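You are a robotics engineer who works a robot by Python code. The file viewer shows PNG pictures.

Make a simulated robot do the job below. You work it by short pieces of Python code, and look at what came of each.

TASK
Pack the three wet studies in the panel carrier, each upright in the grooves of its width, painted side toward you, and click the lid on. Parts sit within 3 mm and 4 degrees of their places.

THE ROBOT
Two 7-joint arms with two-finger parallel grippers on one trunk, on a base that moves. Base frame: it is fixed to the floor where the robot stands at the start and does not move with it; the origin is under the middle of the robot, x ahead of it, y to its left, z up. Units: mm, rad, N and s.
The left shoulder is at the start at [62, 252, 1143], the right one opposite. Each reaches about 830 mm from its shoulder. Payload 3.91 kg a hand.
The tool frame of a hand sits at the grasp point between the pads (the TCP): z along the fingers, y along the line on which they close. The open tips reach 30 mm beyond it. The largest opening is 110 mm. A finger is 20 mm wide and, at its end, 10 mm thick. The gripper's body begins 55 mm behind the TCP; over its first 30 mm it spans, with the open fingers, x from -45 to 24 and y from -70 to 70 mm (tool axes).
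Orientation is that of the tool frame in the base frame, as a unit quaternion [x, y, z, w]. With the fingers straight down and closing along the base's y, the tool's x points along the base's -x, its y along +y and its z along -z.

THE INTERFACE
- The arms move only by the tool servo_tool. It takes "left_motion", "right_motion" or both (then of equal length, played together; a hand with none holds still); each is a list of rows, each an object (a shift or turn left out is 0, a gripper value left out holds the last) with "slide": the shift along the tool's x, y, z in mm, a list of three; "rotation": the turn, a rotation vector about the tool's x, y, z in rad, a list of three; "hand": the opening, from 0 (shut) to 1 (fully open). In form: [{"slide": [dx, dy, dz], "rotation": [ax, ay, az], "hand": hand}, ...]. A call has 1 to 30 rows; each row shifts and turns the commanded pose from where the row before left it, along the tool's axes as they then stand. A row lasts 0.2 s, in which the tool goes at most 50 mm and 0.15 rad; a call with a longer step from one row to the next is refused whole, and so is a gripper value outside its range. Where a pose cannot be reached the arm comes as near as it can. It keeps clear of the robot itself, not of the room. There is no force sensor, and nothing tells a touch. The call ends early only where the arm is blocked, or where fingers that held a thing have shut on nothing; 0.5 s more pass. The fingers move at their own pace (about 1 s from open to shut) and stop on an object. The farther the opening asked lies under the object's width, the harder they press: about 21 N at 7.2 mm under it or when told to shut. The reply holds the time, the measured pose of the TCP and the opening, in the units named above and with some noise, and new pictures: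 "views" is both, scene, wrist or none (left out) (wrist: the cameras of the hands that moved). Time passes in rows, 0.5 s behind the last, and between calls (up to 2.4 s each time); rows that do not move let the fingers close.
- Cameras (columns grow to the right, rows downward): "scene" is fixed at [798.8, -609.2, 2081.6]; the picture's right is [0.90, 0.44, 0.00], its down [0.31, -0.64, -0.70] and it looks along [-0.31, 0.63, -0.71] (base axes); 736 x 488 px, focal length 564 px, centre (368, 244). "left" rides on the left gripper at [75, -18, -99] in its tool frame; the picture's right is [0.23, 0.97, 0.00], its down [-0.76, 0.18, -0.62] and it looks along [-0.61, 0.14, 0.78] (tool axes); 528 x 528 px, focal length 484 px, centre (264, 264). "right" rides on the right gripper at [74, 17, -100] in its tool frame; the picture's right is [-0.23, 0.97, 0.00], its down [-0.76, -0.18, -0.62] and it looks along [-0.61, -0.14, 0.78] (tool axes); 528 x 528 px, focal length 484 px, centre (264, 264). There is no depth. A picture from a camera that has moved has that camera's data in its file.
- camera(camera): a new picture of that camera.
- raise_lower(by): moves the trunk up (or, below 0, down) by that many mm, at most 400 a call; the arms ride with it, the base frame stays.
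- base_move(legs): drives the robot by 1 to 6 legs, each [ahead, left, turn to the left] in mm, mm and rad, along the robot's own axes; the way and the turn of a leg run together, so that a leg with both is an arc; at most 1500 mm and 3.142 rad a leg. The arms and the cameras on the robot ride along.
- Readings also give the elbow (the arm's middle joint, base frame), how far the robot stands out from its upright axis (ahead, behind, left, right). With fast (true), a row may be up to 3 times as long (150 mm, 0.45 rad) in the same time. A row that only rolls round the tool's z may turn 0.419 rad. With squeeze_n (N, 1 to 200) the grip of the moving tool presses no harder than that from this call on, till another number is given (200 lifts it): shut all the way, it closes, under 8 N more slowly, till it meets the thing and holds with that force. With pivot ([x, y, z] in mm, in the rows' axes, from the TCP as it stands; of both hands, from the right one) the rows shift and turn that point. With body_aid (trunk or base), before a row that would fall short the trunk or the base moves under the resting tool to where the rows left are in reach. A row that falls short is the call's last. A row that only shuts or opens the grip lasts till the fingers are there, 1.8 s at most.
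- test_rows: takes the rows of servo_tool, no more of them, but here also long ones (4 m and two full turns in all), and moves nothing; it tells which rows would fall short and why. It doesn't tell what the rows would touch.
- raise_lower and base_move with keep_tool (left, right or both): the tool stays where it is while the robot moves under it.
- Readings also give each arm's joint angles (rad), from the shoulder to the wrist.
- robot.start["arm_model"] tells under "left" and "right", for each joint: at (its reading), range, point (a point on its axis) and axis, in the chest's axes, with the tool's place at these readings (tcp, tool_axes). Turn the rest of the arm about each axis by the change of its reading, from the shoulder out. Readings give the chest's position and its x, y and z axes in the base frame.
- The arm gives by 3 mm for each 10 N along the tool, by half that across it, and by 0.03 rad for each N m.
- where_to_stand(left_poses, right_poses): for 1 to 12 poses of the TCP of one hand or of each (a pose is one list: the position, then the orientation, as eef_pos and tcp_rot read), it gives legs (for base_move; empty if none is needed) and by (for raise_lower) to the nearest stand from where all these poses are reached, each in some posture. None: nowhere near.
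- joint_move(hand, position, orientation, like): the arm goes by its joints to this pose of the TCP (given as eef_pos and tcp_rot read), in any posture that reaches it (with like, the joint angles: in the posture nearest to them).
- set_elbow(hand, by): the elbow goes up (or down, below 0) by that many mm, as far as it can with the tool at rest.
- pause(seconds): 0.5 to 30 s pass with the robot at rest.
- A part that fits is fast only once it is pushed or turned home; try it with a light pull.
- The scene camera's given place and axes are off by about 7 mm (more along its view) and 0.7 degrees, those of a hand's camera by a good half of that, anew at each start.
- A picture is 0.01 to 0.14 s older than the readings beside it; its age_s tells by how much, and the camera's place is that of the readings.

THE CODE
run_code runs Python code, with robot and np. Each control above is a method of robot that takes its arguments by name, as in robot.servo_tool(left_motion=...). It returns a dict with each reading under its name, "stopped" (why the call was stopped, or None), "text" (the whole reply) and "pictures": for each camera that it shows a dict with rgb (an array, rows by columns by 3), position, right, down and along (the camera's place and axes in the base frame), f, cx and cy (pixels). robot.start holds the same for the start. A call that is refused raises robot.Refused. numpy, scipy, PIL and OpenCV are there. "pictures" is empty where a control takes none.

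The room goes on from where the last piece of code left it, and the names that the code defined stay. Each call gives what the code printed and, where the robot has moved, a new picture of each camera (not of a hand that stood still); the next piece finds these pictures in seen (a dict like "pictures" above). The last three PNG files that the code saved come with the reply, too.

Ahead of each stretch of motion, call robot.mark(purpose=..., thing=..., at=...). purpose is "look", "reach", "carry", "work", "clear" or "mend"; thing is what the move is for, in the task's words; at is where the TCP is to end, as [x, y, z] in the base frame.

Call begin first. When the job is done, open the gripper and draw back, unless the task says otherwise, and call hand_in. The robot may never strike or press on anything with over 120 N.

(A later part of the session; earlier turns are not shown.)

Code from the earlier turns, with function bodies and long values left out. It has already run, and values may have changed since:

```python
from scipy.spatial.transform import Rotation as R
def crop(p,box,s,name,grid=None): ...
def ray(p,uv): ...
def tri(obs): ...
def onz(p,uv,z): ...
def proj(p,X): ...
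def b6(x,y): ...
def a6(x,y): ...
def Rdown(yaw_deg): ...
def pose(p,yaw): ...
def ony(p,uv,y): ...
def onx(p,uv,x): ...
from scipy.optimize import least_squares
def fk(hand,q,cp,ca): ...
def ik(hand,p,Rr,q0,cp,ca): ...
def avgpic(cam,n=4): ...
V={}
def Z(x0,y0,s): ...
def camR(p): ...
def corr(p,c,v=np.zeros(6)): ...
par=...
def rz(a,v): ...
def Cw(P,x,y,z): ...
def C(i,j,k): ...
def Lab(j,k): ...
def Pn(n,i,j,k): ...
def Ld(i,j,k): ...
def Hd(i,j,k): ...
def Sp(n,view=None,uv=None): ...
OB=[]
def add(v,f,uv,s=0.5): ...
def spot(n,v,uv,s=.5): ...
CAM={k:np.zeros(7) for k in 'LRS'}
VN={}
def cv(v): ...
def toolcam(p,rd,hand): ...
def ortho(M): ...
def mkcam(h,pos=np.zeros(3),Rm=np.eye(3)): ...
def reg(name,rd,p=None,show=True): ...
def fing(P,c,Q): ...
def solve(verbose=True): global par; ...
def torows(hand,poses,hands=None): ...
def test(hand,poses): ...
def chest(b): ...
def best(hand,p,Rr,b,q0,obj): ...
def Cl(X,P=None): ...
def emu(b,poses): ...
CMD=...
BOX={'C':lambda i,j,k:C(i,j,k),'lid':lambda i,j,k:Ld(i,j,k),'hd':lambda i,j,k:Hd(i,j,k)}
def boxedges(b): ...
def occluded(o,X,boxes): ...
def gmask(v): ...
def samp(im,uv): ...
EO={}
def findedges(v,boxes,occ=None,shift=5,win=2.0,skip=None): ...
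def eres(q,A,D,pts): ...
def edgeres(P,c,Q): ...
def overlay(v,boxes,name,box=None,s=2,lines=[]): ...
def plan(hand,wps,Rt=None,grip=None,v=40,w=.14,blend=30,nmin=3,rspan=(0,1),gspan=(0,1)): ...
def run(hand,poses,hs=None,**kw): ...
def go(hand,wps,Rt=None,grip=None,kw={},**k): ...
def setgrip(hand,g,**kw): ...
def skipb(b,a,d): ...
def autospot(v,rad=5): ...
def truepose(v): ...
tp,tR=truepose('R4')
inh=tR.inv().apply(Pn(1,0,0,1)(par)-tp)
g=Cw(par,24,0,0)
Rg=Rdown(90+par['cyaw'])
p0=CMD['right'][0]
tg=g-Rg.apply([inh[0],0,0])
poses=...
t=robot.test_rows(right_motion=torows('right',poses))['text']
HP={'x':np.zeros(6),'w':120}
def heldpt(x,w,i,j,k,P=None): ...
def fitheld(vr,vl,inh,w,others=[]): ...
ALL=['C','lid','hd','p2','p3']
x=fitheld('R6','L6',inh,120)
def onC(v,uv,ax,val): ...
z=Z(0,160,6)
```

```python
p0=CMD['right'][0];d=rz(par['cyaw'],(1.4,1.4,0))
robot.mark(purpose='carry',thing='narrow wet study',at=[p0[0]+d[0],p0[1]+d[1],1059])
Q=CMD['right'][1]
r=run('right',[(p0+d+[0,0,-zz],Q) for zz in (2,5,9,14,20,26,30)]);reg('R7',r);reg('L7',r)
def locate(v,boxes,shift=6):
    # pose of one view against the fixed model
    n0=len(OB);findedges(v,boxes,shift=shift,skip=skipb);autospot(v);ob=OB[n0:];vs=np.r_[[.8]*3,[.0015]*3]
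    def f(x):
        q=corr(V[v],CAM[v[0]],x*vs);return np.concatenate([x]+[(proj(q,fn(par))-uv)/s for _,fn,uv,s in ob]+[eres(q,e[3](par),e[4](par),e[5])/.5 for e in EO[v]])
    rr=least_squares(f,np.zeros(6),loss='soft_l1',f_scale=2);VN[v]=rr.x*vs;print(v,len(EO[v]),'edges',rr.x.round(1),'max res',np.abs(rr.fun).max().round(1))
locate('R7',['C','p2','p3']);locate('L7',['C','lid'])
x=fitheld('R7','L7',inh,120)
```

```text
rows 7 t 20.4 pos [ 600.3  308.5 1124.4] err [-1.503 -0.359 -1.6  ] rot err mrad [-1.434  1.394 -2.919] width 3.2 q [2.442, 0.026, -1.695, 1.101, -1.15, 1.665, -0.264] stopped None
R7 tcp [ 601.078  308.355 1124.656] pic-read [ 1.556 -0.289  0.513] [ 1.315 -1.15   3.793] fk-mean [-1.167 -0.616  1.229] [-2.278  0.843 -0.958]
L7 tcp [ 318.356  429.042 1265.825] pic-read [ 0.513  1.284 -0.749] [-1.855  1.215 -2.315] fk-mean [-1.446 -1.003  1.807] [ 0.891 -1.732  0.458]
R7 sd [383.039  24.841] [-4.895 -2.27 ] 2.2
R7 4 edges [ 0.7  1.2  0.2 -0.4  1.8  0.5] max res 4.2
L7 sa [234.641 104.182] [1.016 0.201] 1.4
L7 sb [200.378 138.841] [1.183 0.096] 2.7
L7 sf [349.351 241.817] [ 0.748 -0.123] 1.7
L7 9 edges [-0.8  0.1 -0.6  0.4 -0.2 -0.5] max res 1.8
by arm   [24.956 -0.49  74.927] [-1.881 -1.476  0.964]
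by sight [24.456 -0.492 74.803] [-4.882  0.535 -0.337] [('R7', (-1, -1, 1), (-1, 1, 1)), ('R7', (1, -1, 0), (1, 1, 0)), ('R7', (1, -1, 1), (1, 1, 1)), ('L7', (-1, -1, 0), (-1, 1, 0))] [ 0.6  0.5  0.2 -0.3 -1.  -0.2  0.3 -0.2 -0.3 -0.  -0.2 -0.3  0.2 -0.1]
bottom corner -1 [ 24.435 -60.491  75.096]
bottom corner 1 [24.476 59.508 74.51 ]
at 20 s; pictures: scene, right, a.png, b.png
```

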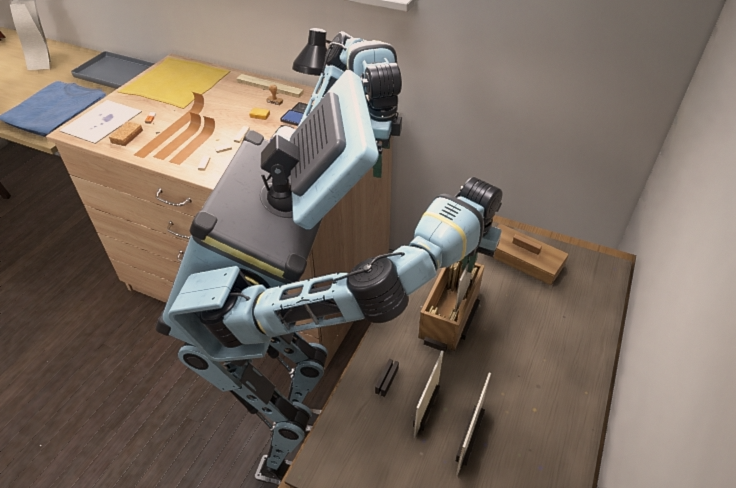

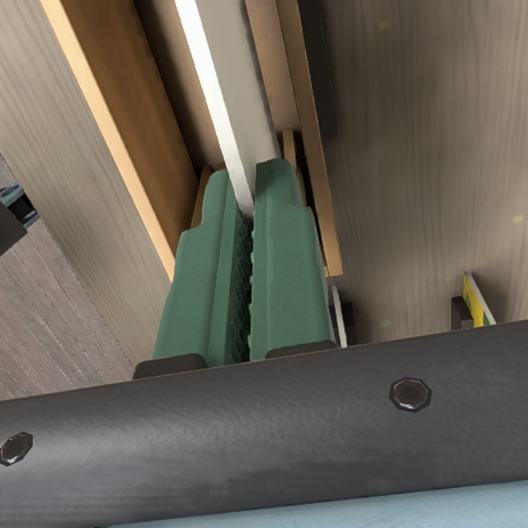

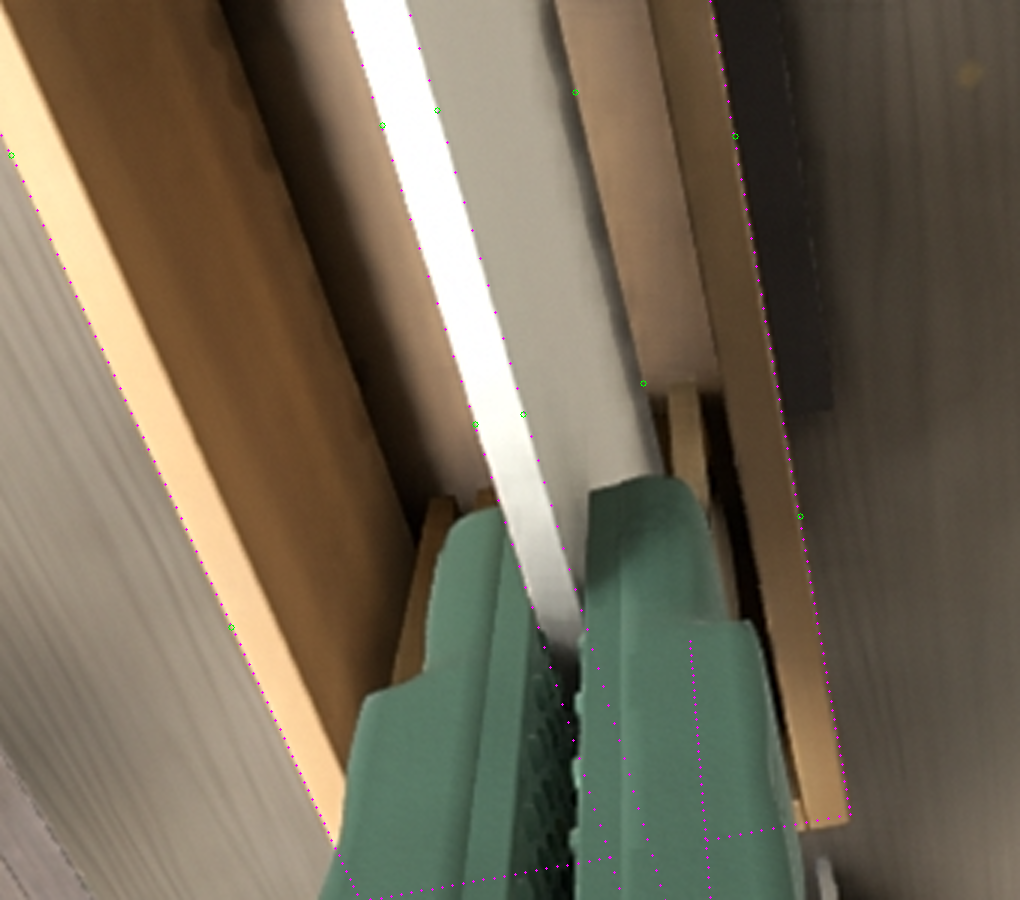

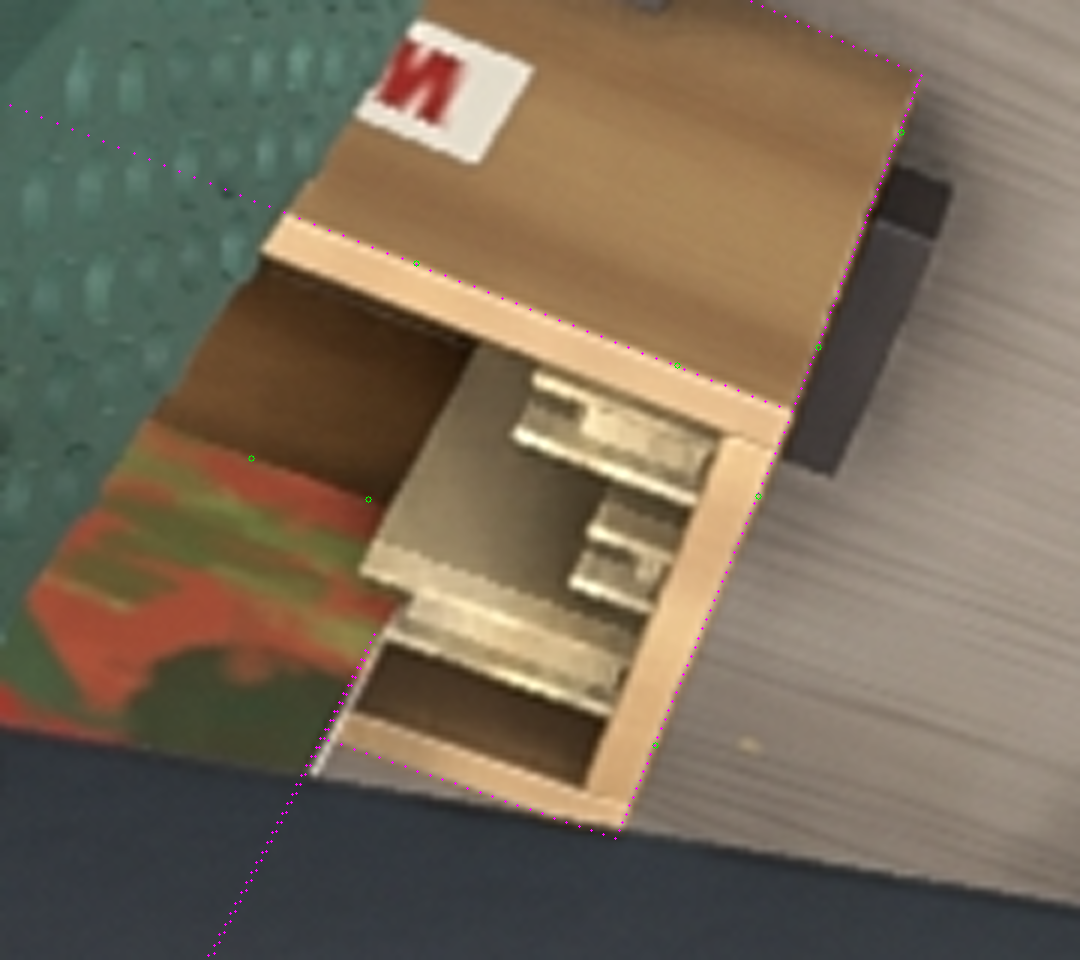

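```python
p0=CMD['right'][0]
r=go('right',[p0+[-.3,-.4,-68]],v=12);reg('R8',r);reg('L8',r)
locate('R8',['C','p2','p3']);locate('L8',['C','lid']);solve(False)
x=fitheld('R8','L8',inh,120,['C'])
print(np.abs(V['R8']['rgb'][:200,170:260].astype(float)-V['R7']['rgb'][:200,170:260]).mean())
def topedge(v):
    im=np.asarray(V[v]['rgb'],float).mean(-1);o=[]
    for y in (10,60,110,150):
        row=im[y-1:y+2].mean(0);x0=int(174+y*.31)-8;g=np.diff(row[x0:x0+17]);k=g.argmax();w=np.clip(g[max(k-2,0):k+3],0,None);o.append(x0+1+(w*np.arange(max(k-2,0),max(k-2,0)+len(w))).sum()/w.sum())
    return np.array(o)
for v in ('R5','R6','R7','R8'): print(v,topedge(v))
```

```text
rows 8 t 22.3 pos [ 602.3  308.4 1059. ] err [ 0.797 -0.059  1.   ] rot err mrad [-0.04   2.828 -0.091] width 3.2 q [2.347, 0.058, -1.738, 1.206, -1.216, 1.555, -0.215] stopped None
R8 tcp [ 602.666  308.422 1059.011] pic-read [0.732 0.044 0.022] [ 0.316 -0.05   1.341] fk-mean [-2.512 -0.804  0.809] [-2.262  1.621 -2.163]
L8 tcp [ 317.971  429.191 1265.835] pic-read [ 0.542  1.381 -0.73 ] [-2.171  2.886 -2.275] fk-mean [-1.407 -0.93   1.829] [ 0.684 -0.919  0.464]
R8 sd [409.37   57.376] [-2.774 -3.722] 2.4
R8 2 edges [-0.8  1.4  1.  -0.4  1.   0.8] max res 6.0
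L8 sa [234.514 104.346] [1.05  0.529] 1.5
L8 sb [200.243 138.876] [1.194 0.314] 2.6
L8 sf [349.185 241.874] [0.736 0.133] 1.7
L8 10 edges [-1.  -0.3 -0.3  0.6  0.   0.2] max res 1.9
by arm   [24.619  0.433  8.658] [0.074 2.697 1.049]
by sight [24.553  0.431  8.389] [-2.49   0.957 -0.516] [('R8', (-1, -1, 1), (-1, 1, 1)), ('R8', (1, -1, 1), (1, 1, 1))] [ 0.8  0.6 -0.8 -0.5 -0.  -0.  -0.3 -0.2 -0.1 -0.1]
bottom corner -1 [ 24.522 -59.569   8.539]
bottom corner 1 [24.583 60.431  8.24 ]
52.78644444444444
R5 [177.336 193.002 208.732 221.309]
R6 [177.166 192.864 208.461 220.952]
R7 [177.657 193.317 209.011 221.328]
R8 [177.806 193.441 209.256 221.385]
at 22 s; pictures: scene, right, a.png, b.png
```

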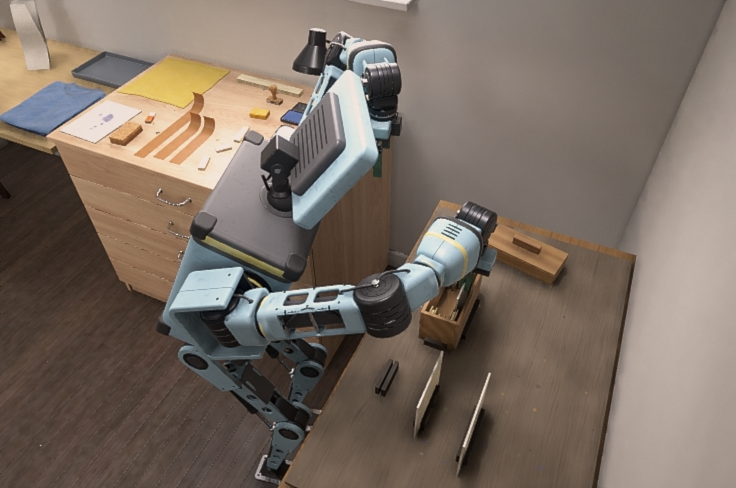

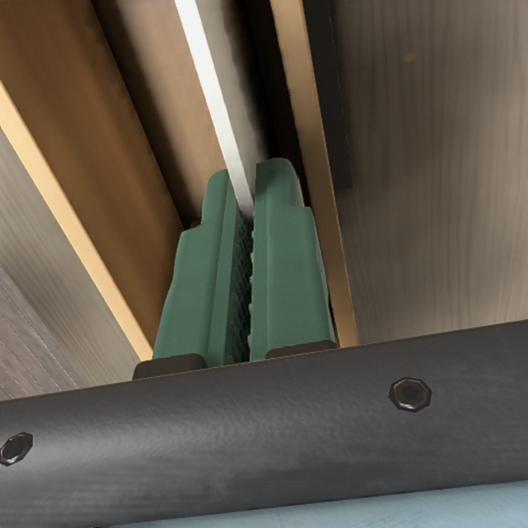

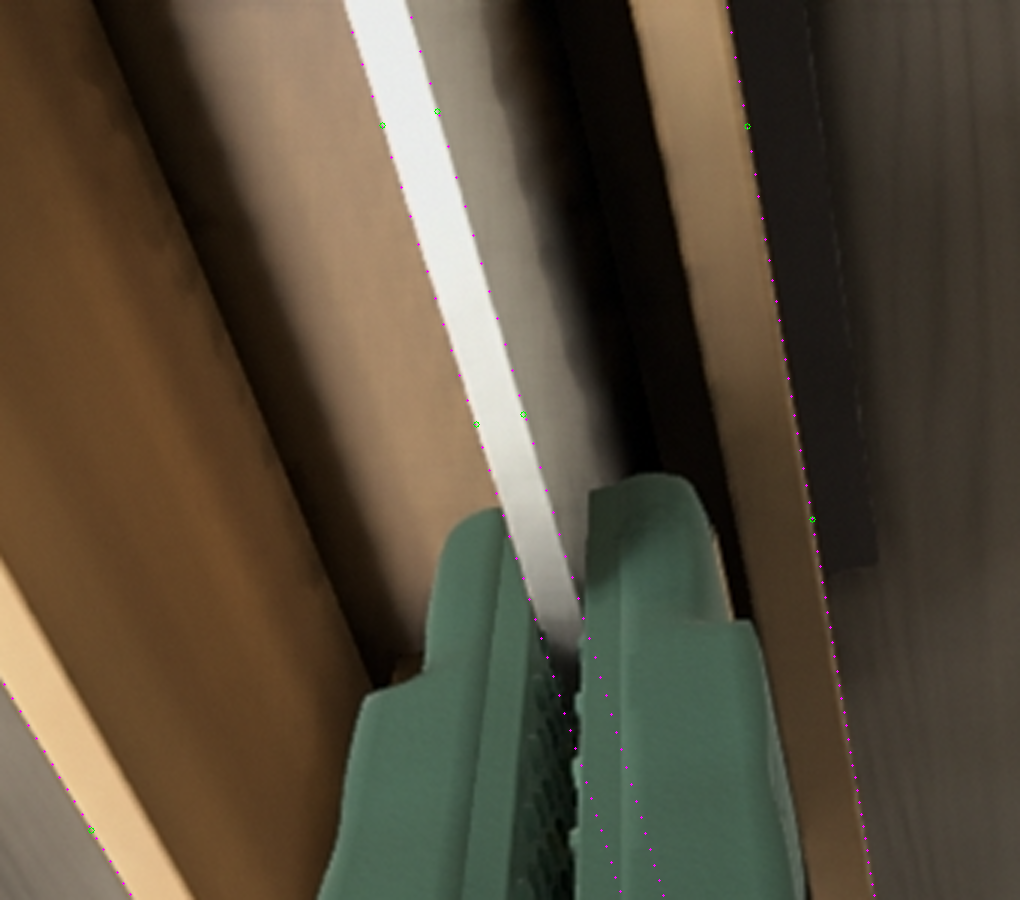

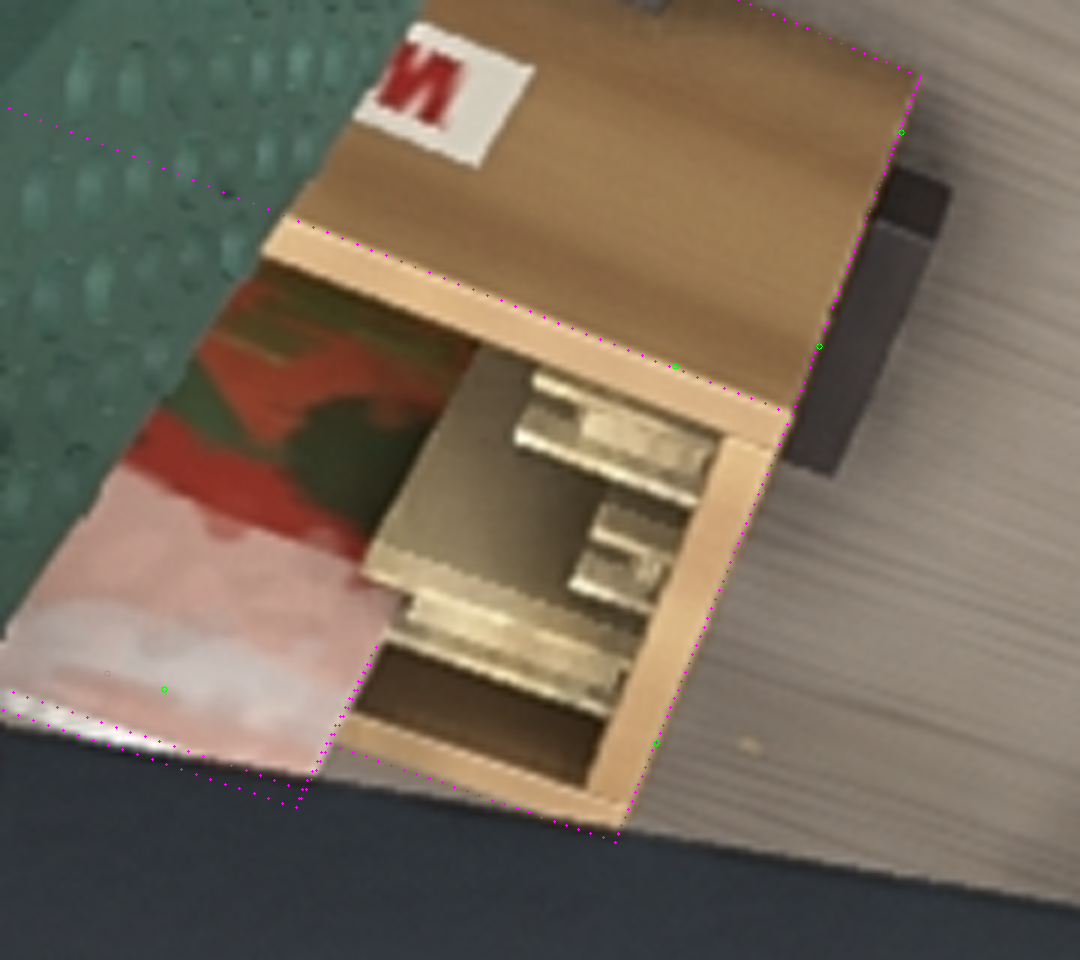

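```python
p0=CMD['right'][0].copy()
robot.mark(purpose='clear',thing='narrow wet study',at=[p0[0],p0[1],1092])
r=setgrip('right',14/110)
r=go('right',[[p0[0],p0[1],1092]],v=20)
tg=np.array([par['p3x'],par['p3y'],par['zt']+par['ph']+10])
robot.mark(purpose='reach',thing='wide wet study',at=tg.tolist())
r=go('right',[[p0[0]+8,p0[1]-20,1112],[tg[0],tg[1],1112],[tg[0],tg[1],1090]],Rdown(90+par['p3a']),grip=30/110,v=45,gspan=(.1,.8));reg('R9',r)
locate('R9',['p2','p3'],8);overlay('R9',['p2','p3'],'a.png');crop(V['R9'],(240,250,380,390),6,'b.png',10)
```

```text
rows 1 t 23.0 pos [ 602.6  308.2 1058.9] err [ 1.097 -0.259  0.9  ] rot err mrad [-0.04   2.828 -0.091] width 14.4 q [2.347, 0.058, -1.738, 1.206, -1.216, 1.555, -0.216] stopped None
rows 3 t 24.0 pos [ 600.7  308.8 1092.5] err [-0.803  0.341  0.5  ] rot err mrad [-0.04   2.828 -0.091] width 14.4 q [2.391, 0.047, -1.705, 1.168, -1.189, 1.613, -0.232] stopped None
rows 11 t 26.6 pos [ 732.2    2.2 1088. ] err [-2.603 -2.751 -2.   ] rot err mrad [-1.363 -4.26  -4.129] width 29.9 q [2.419, 0.717, -1.806, 1.316, -1.299, 1.67, -0.747] stopped None
R9 tcp [ 732.994    2.332 1088.27 ] pic-read [1.588 0.264 0.539] [1.447 0.745 0.86 ] fk-mean [-1.482 -0.148  1.438] [-1.4    0.306 -1.414]
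R9 6 edges [ 0.9  0.8 -0.4 -0.6 -1.   0.4] max res 1.3
at 27 s; pictures: scene, right, a.png, b.png
```

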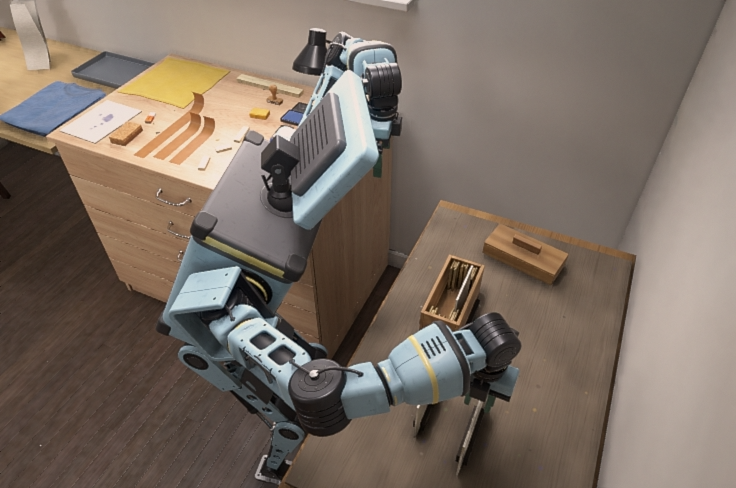

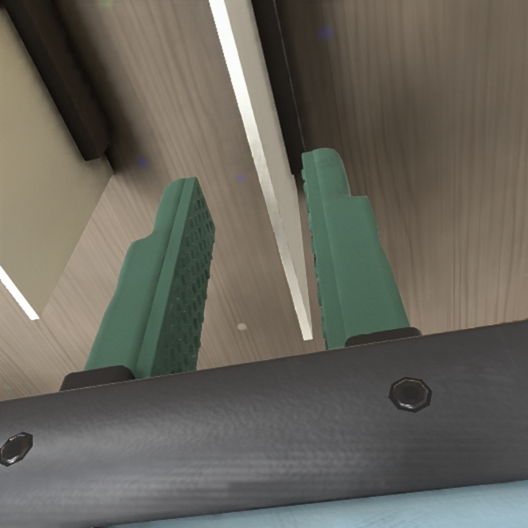

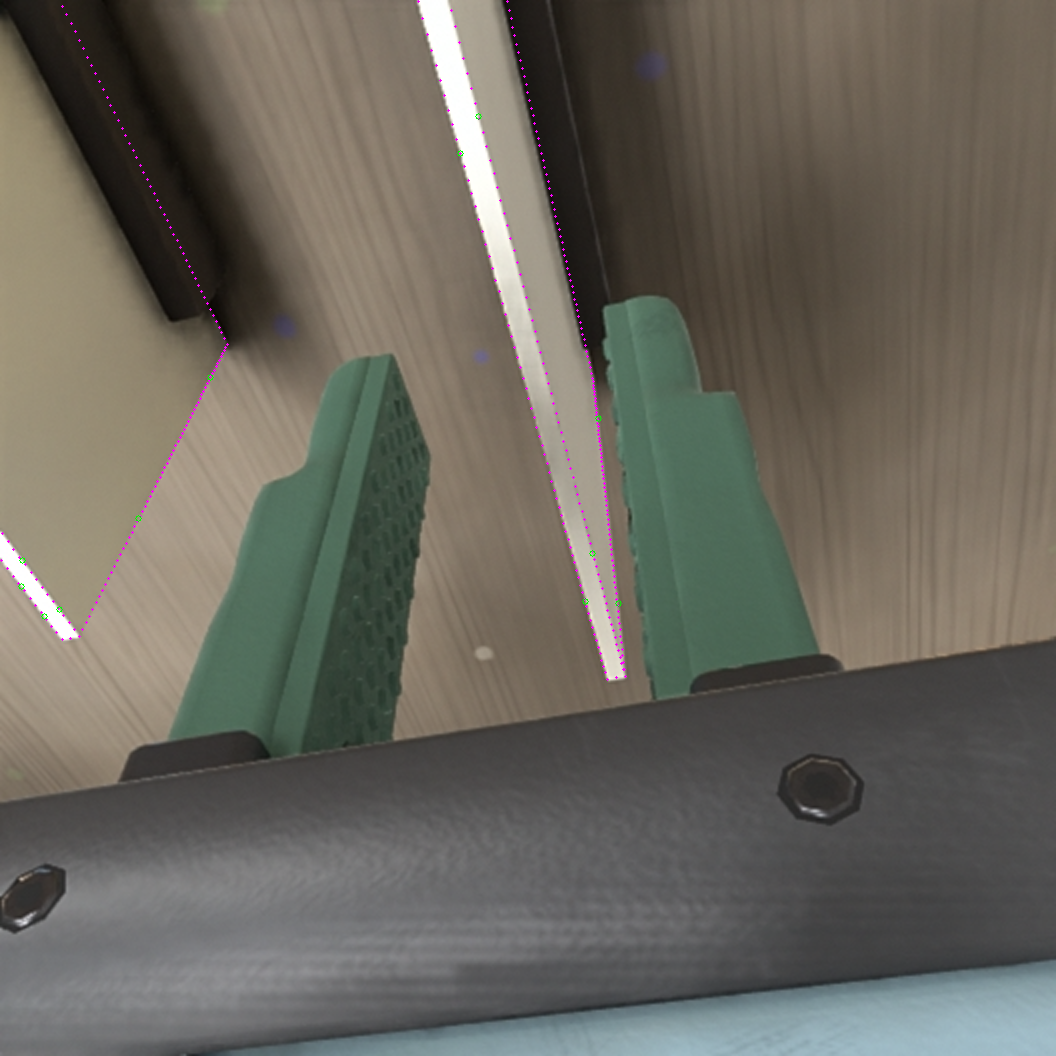

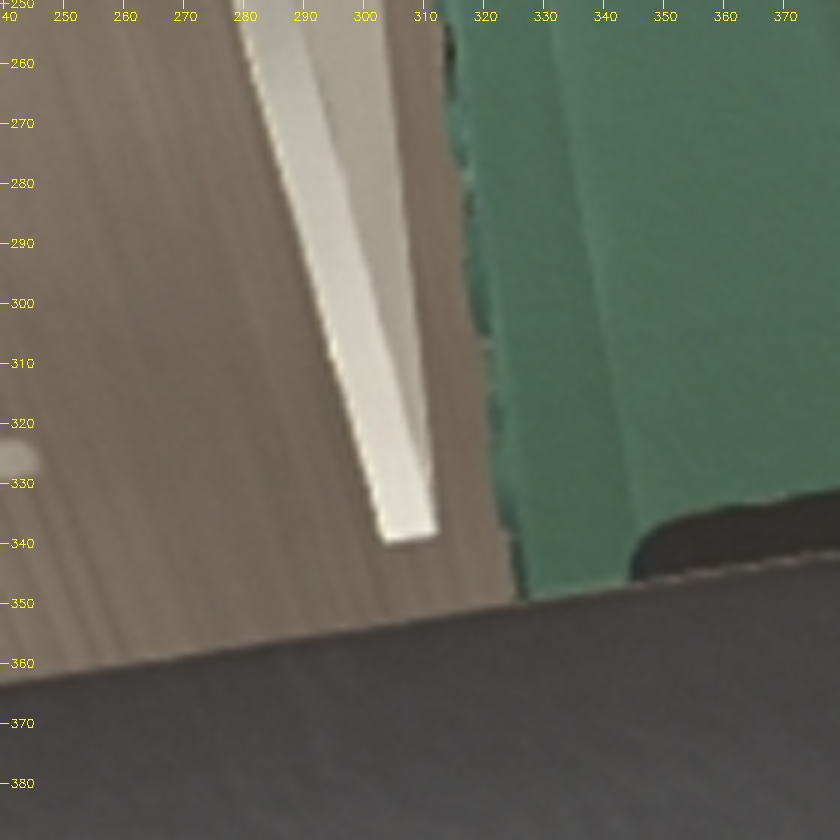

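```python
z=Z(240,250,6)
add('R9',Pn(3,-1,-1,1),z(383,545));add('R9',Pn(3,1,-1,1),z(439,534));spot('si','R9',(242,326.5))
solve()
tp,tR=truepose('R9');err=tp-CMD['right'][0];rerr=(tR*CMD['right'][1].inv()).as_rotvec();print(err,rerr*1000)
tg=np.array([par['p3x'],par['p3y'],par['zt']+par['ph']+10])-err*[.7,.7,.5];print(tg)
r=go('right',[tg],R.from_rotvec(-rerr*.6)*Rdown(90+par['p3a']),grip=18/110,v=18);reg('R10',r);locate('R10',['p2','p3'],6)
tp,tR=truepose('R10');inh=tR.inv().apply(Pn(3,0,0,1)(par)-tp);print('panel top centre in tool',inh,(tR*Rdown(90+par['p3a']).inv()).as_rotvec()*1000)
if abs(inh[1])<2.5:
    r=setgrip('right',0);reg('R11',r);print(topedge('R11'))
```

```text
zt=910.93±1.0 cx=576.96±0.4 cy=306.29±0.4 cyaw=1.57±0.1 cW=96.08±0.2 cL=209.74±0.4 cH=103.25±0.4 ph=129.39±0.4 pt=4.02±0.1 p1x=513.44±0.3 p1y=53.93±0.4 p1a=1.54±0.1 p1w=120.06±0.3 p2x=624.23±0.4 p2y=26.93±0.5 p2a=1.52±0.2 p2w=149.38±0.4 p3x=734.69±0.5 p3y=5.05±0.6 p3a=1.53±0.1 p3w=179.67±0.4 lx=698.93±0.8 ly=580.54±0.9 la=-100.16±0.1 lW=95.92±0.4 lL=209.97±0.8 lH=44.25±0.4 hW=14.11±0.4 hL=78.97±0.6 hH=25.10±0.4 labw=100.42±0.3 labz0=45.31±0.5 labz1=76.10±0.5 fw=9.54±0.1 fo=55.42±0.3 fz=29.94±0.5
L [0.701 6.076 4.475] [-0.073  0.003 -0.283] 0.0018
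R [2.707 0.106 3.395] [ 0.099 -0.115 -0.022] -0.001
S [-0.047 -8.625  5.494] [ 0.098 -0.154  0.582] -0.0001
  R5 [-0. -0.  0.] [ 0. -0.  0.]
  R6 [-0.626  0.376 -0.816] [ 0.226 -0.372  0.17 ]
  L6 [ 0.135 -0.427  0.323] [ 0.202 -0.248 -0.641]
  R7 [ 0.624 -0.119 -0.018] [0.048 0.509 0.017]
  L7 [ 0.109 -0.365  0.356] [ 0.409 -0.15  -0.645]
  R8 [-0.778 -0.269 -0.238] [-0.166 -0.098  0.304]
  L8 [ 0.107 -0.591 -0.004] [0.616 0.106 0.29 ]
  R9 [ 0.319 -0.115  0.524] [ 1.094 -0.431 -0.481]
rms 8.885308763015859 cost 615.5715740117266
10 S0 [482.667 252.333] [-0.1    1.258]
30 S0 [421.333 453.5  ] [-0.834 41.936]
51 R0 [284.5 302.5] [-64.059  30.947]
91 L1 [356.167 321.667] [ 0.141 -1.531]
117 R9 [242.  326.5] [ -0.244 -40.054]
[-1.52  -2.619 -1.286] [ 0.563 -3.491 -3.593]
[ 735.757    6.882 1050.964]
rows 4 t 27.7 pos [ 734.5    7.  1049.4] err [-1.257  0.118 -1.564] rot err mrad [-1.054 -3.529 -0.546] width 19.1 q [2.356, 0.73, -1.815, 1.354, -1.332, 1.602, -0.735] stopped None
R10 tcp [ 734.865    6.356 1050.065] pic-read [ 0.729 -1.288  1.331] [ 0.519 -0.847  2.587] fk-mean [-2.334 -0.728  0.734] [-0.046 -0.742 -2.558]
R10 3 edges [-0.7 -0.  -0.3 -0.1 -0.2  0.3] max res 0.7
panel top centre in tool [-1.562  0.339  9.94 ] [-1.339 -1.88   2.413]
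rows 1 t 28.2 pos [ 734.9    7.  1049.3] err [-0.857  0.118 -1.664] rot err mrad [-5.399  3.481 -0.543] width 3.4 q [2.354, 0.723, -1.815, 1.344, -1.33, 1.609, -0.738] stopped None
R11 tcp [ 734.699    6.546 1049.527] pic-read [-0.402 -0.908  0.453] [ 1.643 -2.576  2.502] fk-mean [-1.671 -0.396  1.01 ] [-0.928 -0.681 -2.544]
[176.825 192.542 208.141 220.716]
at 28 s; pictures: scene, right
```

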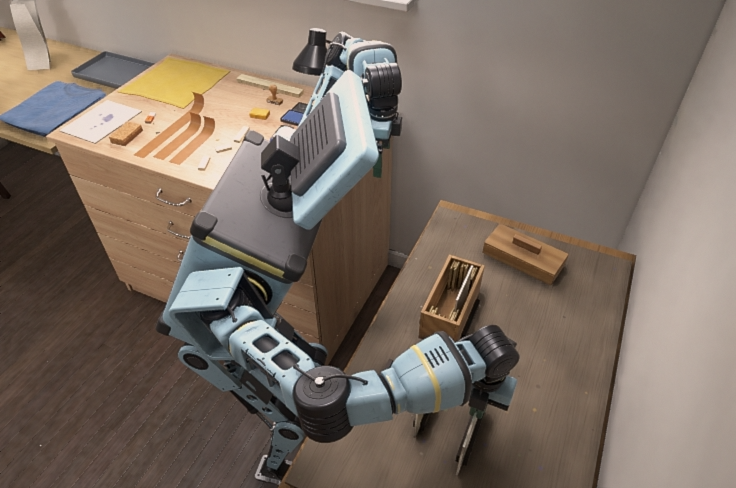

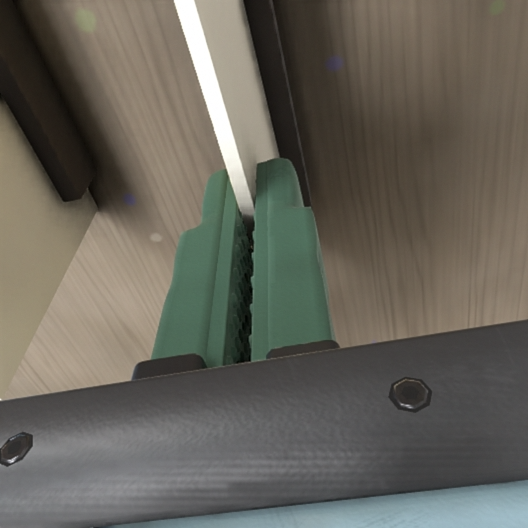

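```python
for i in (117,51): print(OB.pop(i)[:3:2])
locate('R11',['p2'],4);solve(False)
for v in ('R10','R11'):
    tp,tR=truepose(v);inh=tR.inv().apply(Pn(3,0,0,1)(par)-tp);print(v,inh,tR.inv().apply(Pn(3,0,0,0)(par)-tp))
g=Cw(par,0,0,0);Rg=Rdown(90+par['cyaw']);p0=CMD['right'][0]
tg=g-Rg.apply([inh[0],0,0])+[.3,.5,0]
poses,hs=plan('right',[[p0[0],p0[1],1110],[p0[0]-15,p0[1]+50,1207],[tg[0],tg[1]-15,1207],[tg[0],tg[1],1185],[tg[0],tg[1],1156]],Rg,v=35,blend=30)
print(np.array([p for p,_ in poses]).round())
t=robot.test_rows(right_motion=torows('right',poses))['text'];print(t)
if t.startswith('every'):
    robot.mark(purpose='carry',thing='wide wet study',at=[tg[0],tg[1],1059])
    r=run('right',poses);reg('R12',r);reg('L12',r);ALL=['C','lid','hd','p2']
    locate('R12',['C','p2']);locate('L12',['C','lid']);x=fitheld('R12','L12',inh,180);print(topedge('R12'))
```

```text
('R9', array([242. , 326.5]))
('R0', array([284.5, 302.5]))
R11 1 edges [-0.1 -0.  -0.  -0.   0.   0. ] max res 0.2
R10 [-1.714  0.333  9.904] [ -1.53    0.091 139.617]
R11 [-1.652  0.02   9.2  ] [ -1.019   0.582 138.911]
[[ 736.    7. 1060.]
 [ 736.    7. 1083.]
 [ 734.   12. 1116.]
 [ 730.   25. 1146.]
 [ 726.   40. 1175.]
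 [ 718.   60. 1200.]
 [ 702.   87. 1207.]
 [ 685.  116. 1207.]
 [ 668.  144. 1207.]
 [ 651.  173. 1207.]
 [ 633.  201. 1207.]
 [ 616.  229. 1207.]
 [ 599.  258. 1207.]
 [ 582.  286. 1205.]
 [ 577.  307. 1182.]
 [ 577.  308. 1163.]
 [ 577.  308. 1156.]]
every row is in reach
rows 17 t 32.0 pos [ 574.5  308.5 1158.4] err [-2.746  0.096  2.4  ] rot err mrad [2.828 0.039 0.772] width 3.3 q [2.519, 0.031, -1.681, 1.148, -1.084, 1.686, -0.215] stopped None
R12 tcp [ 575.928  307.779 1158.289] pic-read [ 2.855 -1.441 -0.222] [ 1.408 -0.447  0.086] fk-mean [-1.011  0.94  -1.437] [-0.361  0.526 -0.306]
L12 tcp [ 318.317  429.286 1265.831] pic-read [ 0.435  1.371 -0.739] [-1.98   0.997 -2.319] fk-mean [-0.729 -0.217  0.105] [ 1.03  -3.011  0.963]
R12 2 edges [ 0.3 -0.8  0.9  0.2  0.1  0.2] max res 0.9
L12 sa [234.667 104.08 ] [0.838 0.071] 1.4
L12 sb [200.332 138.665] [ 0.879 -0.097] 2.6
L12 sf [349.396 241.737] [ 0.67  -0.122] 1.6
L12 9 edges [-0.6  0.  -0.4  0.1 -0.2 -0.2] max res 1.0
by arm   [ -0.653   0.456 107.75 ] [ 3.792 -0.626  0.629]
by sight [ -0.905   2.332 107.574] [ 1.765 -0.81   0.371] [('R12', (-1, -1, 1), (-1, 1, 1)), ('R12', (1, -1, 0), (1, 1, 0)), ('R12', (1, -1, 1), (1, 1, 1)), ('L12', (-1, -1, 0), (-1, 1, 0)), ('L12', (-1, 1, 0), (-1, 1, 1))] [ 0.7  0.3  0.1 -0.1 -0.6 -0.4 -0.2  0.3 -0.1 -0.2 -0.2  1.3 -0.2 -0.2 -0.  -0. ]
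bottom corner -1 [ -0.872 -87.668 107.416]
bottom corner 1 [ -0.939  92.332 107.733]
[176.703 192.418 208.061 220.821]
at 32 s; pictures: scene, right, a.png, b.png
```

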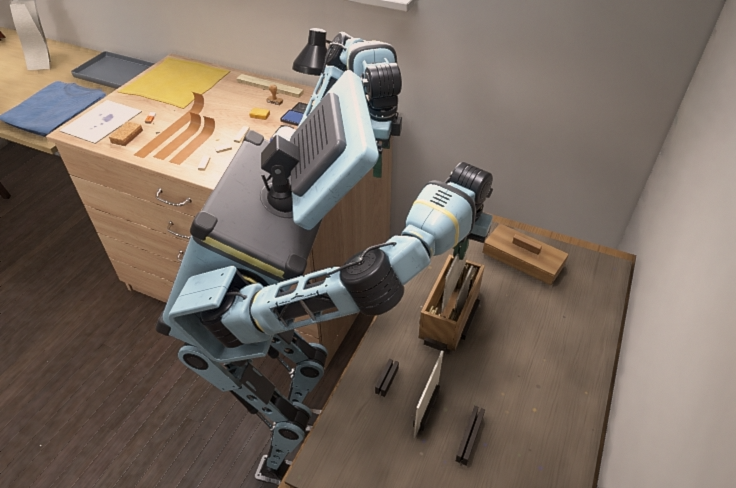

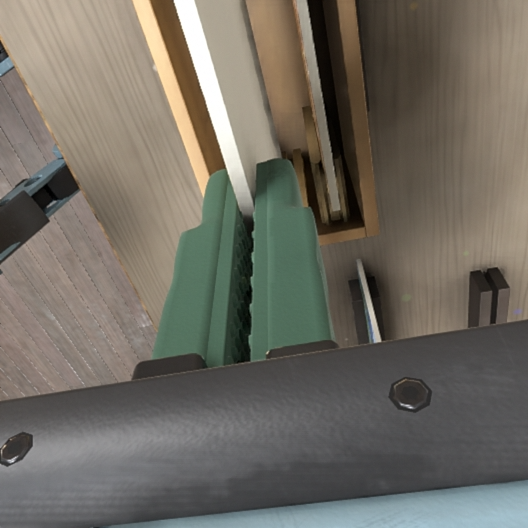

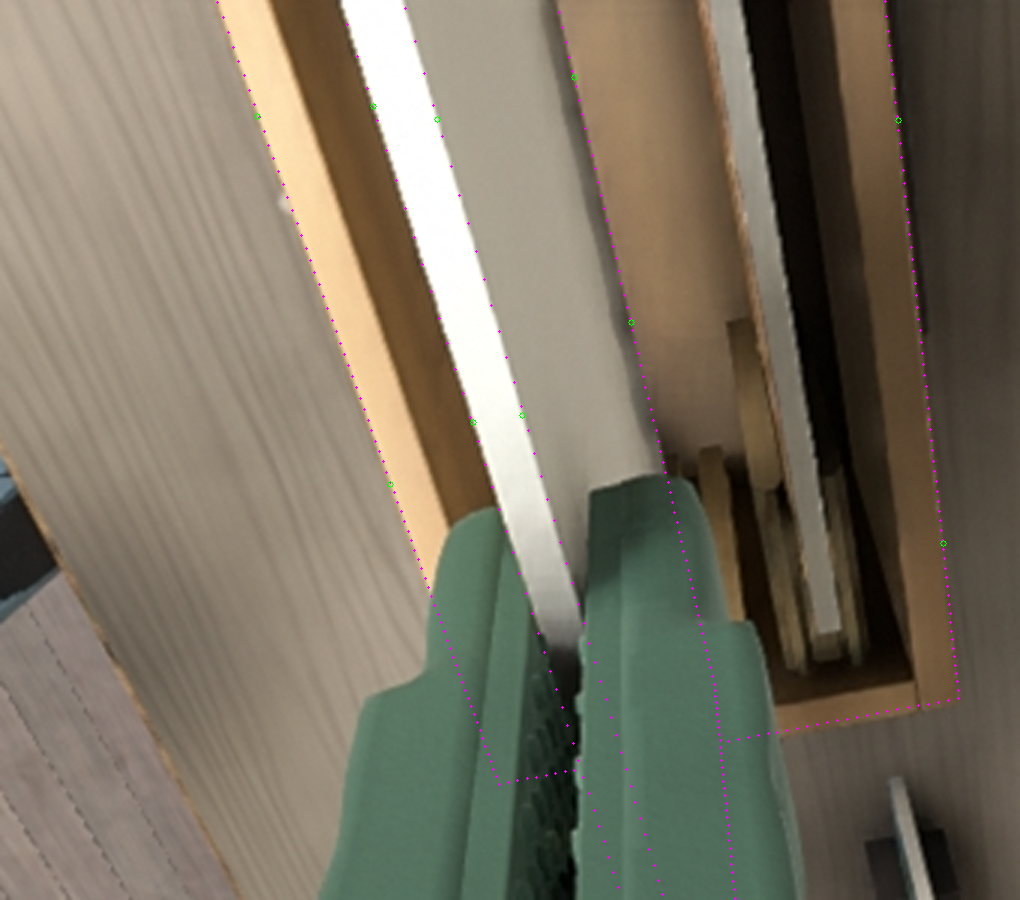

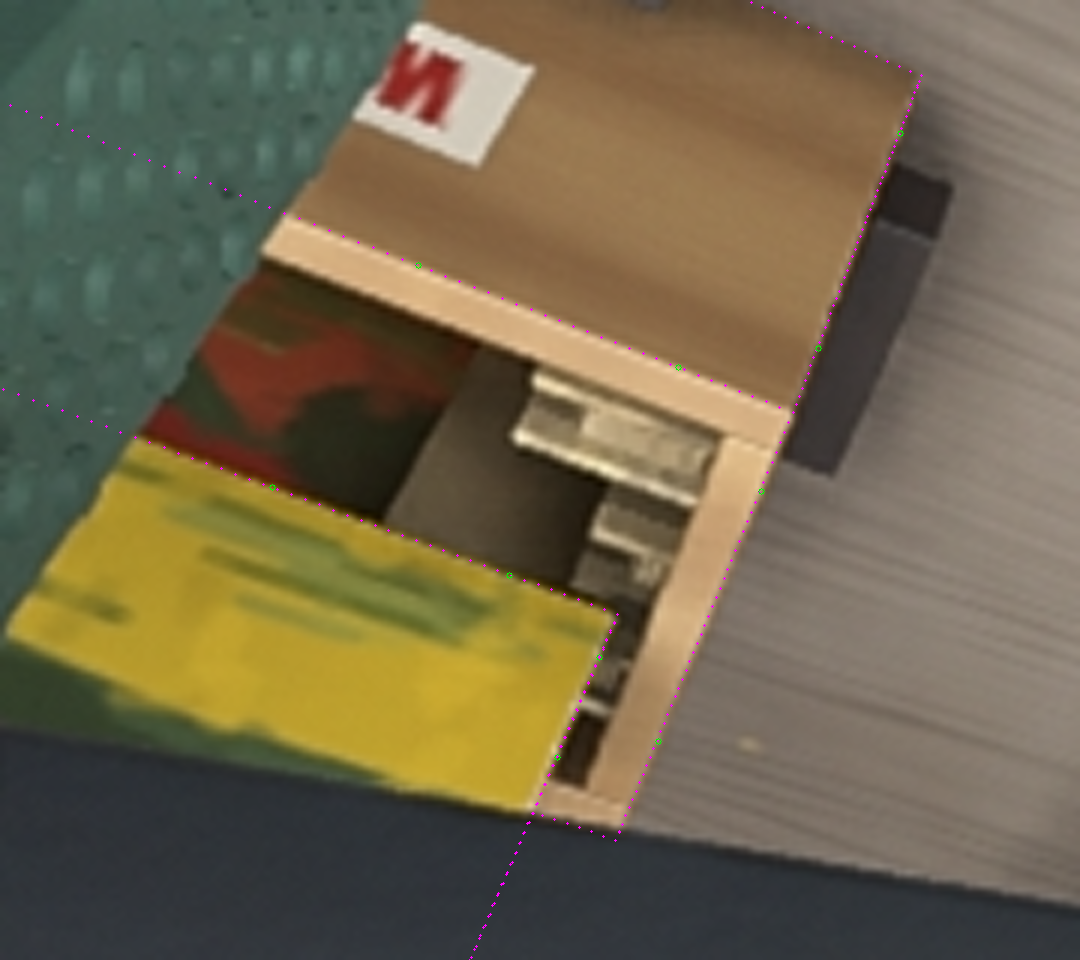

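```python
def paintedge(v,xf,y0,zs,fun):
    im=np.asarray(V[v]['rgb'],float);o=[]
    for zz in zs:
        ys=np.arange(y0-5,y0+6,.1);val=fun(samp(im,proj(cv(v),np.array([Cw(par,xf,y,zz) for y in ys]))));a,b=val[:15].mean(),val[-25:].mean();k=np.argmax(val<(a+b)/2);o.append(ys[k])
    return np.array(o)
yel=lambda c:(c[:,0]+c[:,1])/2-c[:,2]
print(paintedge('L12',x[0]-2,90,range(110,142,4),yel))
V['Lt']=dict(V['L12']);V['Lt']['rgb']=robot.camera(camera='left')['pictures']['left']['rgb'];VN['Lt']=VN['L12']
print(paintedge('Lt',x[0]-2,90,range(110,142,4),yel))
red=lambda c:c[:,0]-c[:,2]
print('ref red L6',paintedge('L6',20.6,59,range(106,136,4),red),'L7',paintedge('L7',22.3,60,range(102,134,4),red))
p=robot.camera(camera='right')['pictures']['right'];print(p['position']-V['R12']['raw']['position'])
```

```text
[92.  92.  91.8 92.1 92.  91.6 91.9 91.8]
[92.1 92.1 91.8 92.2 92.  91.6 92.  91.7]
ref red L6 [58.8 58.9 59.2 59.4 58.2 58.  58.4 58.6] L7 [59.9 60.6 60.9 60.8 55.  55.  55.  55. ]
[0. 0. 0.]
at 32 s; pictures: none, as the robot has not moved
```

```python
p0=CMD['right'][0];d=rz(par['cyaw'],(.7,-1.7,0));Q=CMD['right'][1]
robot.mark(purpose='carry',thing='wide wet study',at=[p0[0]+d[0],p0[1]+d[1],1059])
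r=run('right',[(p0+d+[0,0,-zz],Q) for zz in (2,6,10,15,21,27,32)]);reg('R13',r);reg('L13',r)
locate('R13',['C','p2']);locate('L13',['C','lid']);x=fitheld('R13','L13',inh,180);print(topedge('R13'));print(paintedge('L13',x[0]-2,90,range(102,142,4),yel))
```

```text
rows 7 t 33.8 pos [ 577.3  307.3 1124.7] err [-0.693  0.576  0.7  ] rot err mrad [-0.     0.    -2.057] width 3.3 q [2.473, 0.054, -1.703, 1.22, -1.119, 1.628, -0.185] stopped None
R13 tcp [ 577.437  307.153 1124.799] pic-read [ 0.275 -0.293  0.198] [ 0.002 -0.137  4.873] fk-mean [-1.161  0.013 -1.554] [ 0.267 -0.83   0.494]
L13 tcp [ 318.454  429.089 1265.773] pic-read [ 0.509  1.378 -0.854] [-1.874  1.281 -2.378] fk-mean [-0.724 -0.263  0.206] [ 1.163 -3.083  0.895]
R13 2 edges [-0.1 -0.6  0.8  0.2 -0.1  0.2] max res 0.8
L13 sa [234.637 104.097] [0.6  0.05] 1.4
L13 sb [200.377 138.8  ] [ 0.73  -0.006] 2.6
L13 sf [349.375 241.788] [ 0.465 -0.114] 1.6
L13 8 edges [-0.5 -0.1 -0.5  0.1 -0.  -0.2] max res 1.1
by arm   [ 0.411 -0.697 74.422] [ 0.312 -0.131  0.069]
by sight [-0.081  0.542 74.335] [-1.69   1.537 -1.045] [('R13', (-1, -1, 1), (-1, 1, 1)), ('R13', (1, -1, 0), (1, 1, 0)), ('R13', (1, -1, 1), (1, 1, 1)), ('L13', (-1, -1, 0), (-1, 1, 0)), ('L13', (-1, 1, 0), (-1, 1, 1))] [ 0.7  0.2  0.  -0.1 -0.7 -0.2  0.1  0.  -0.3  0.1 -0.3  0.8 -0.1 -0.2  0.1 -0.1]
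bottom corner -1 [ -0.175 -89.457  74.487]
bottom corner 1 [ 0.013 90.542 74.182]
[176.836 192.469 208.023 220.848]
[90.5 90.4 90.4 90.4 90.1 90.1 85.  85.  91.1 90.5]
at 34 s; pictures: scene, right, a.png, b.png
```

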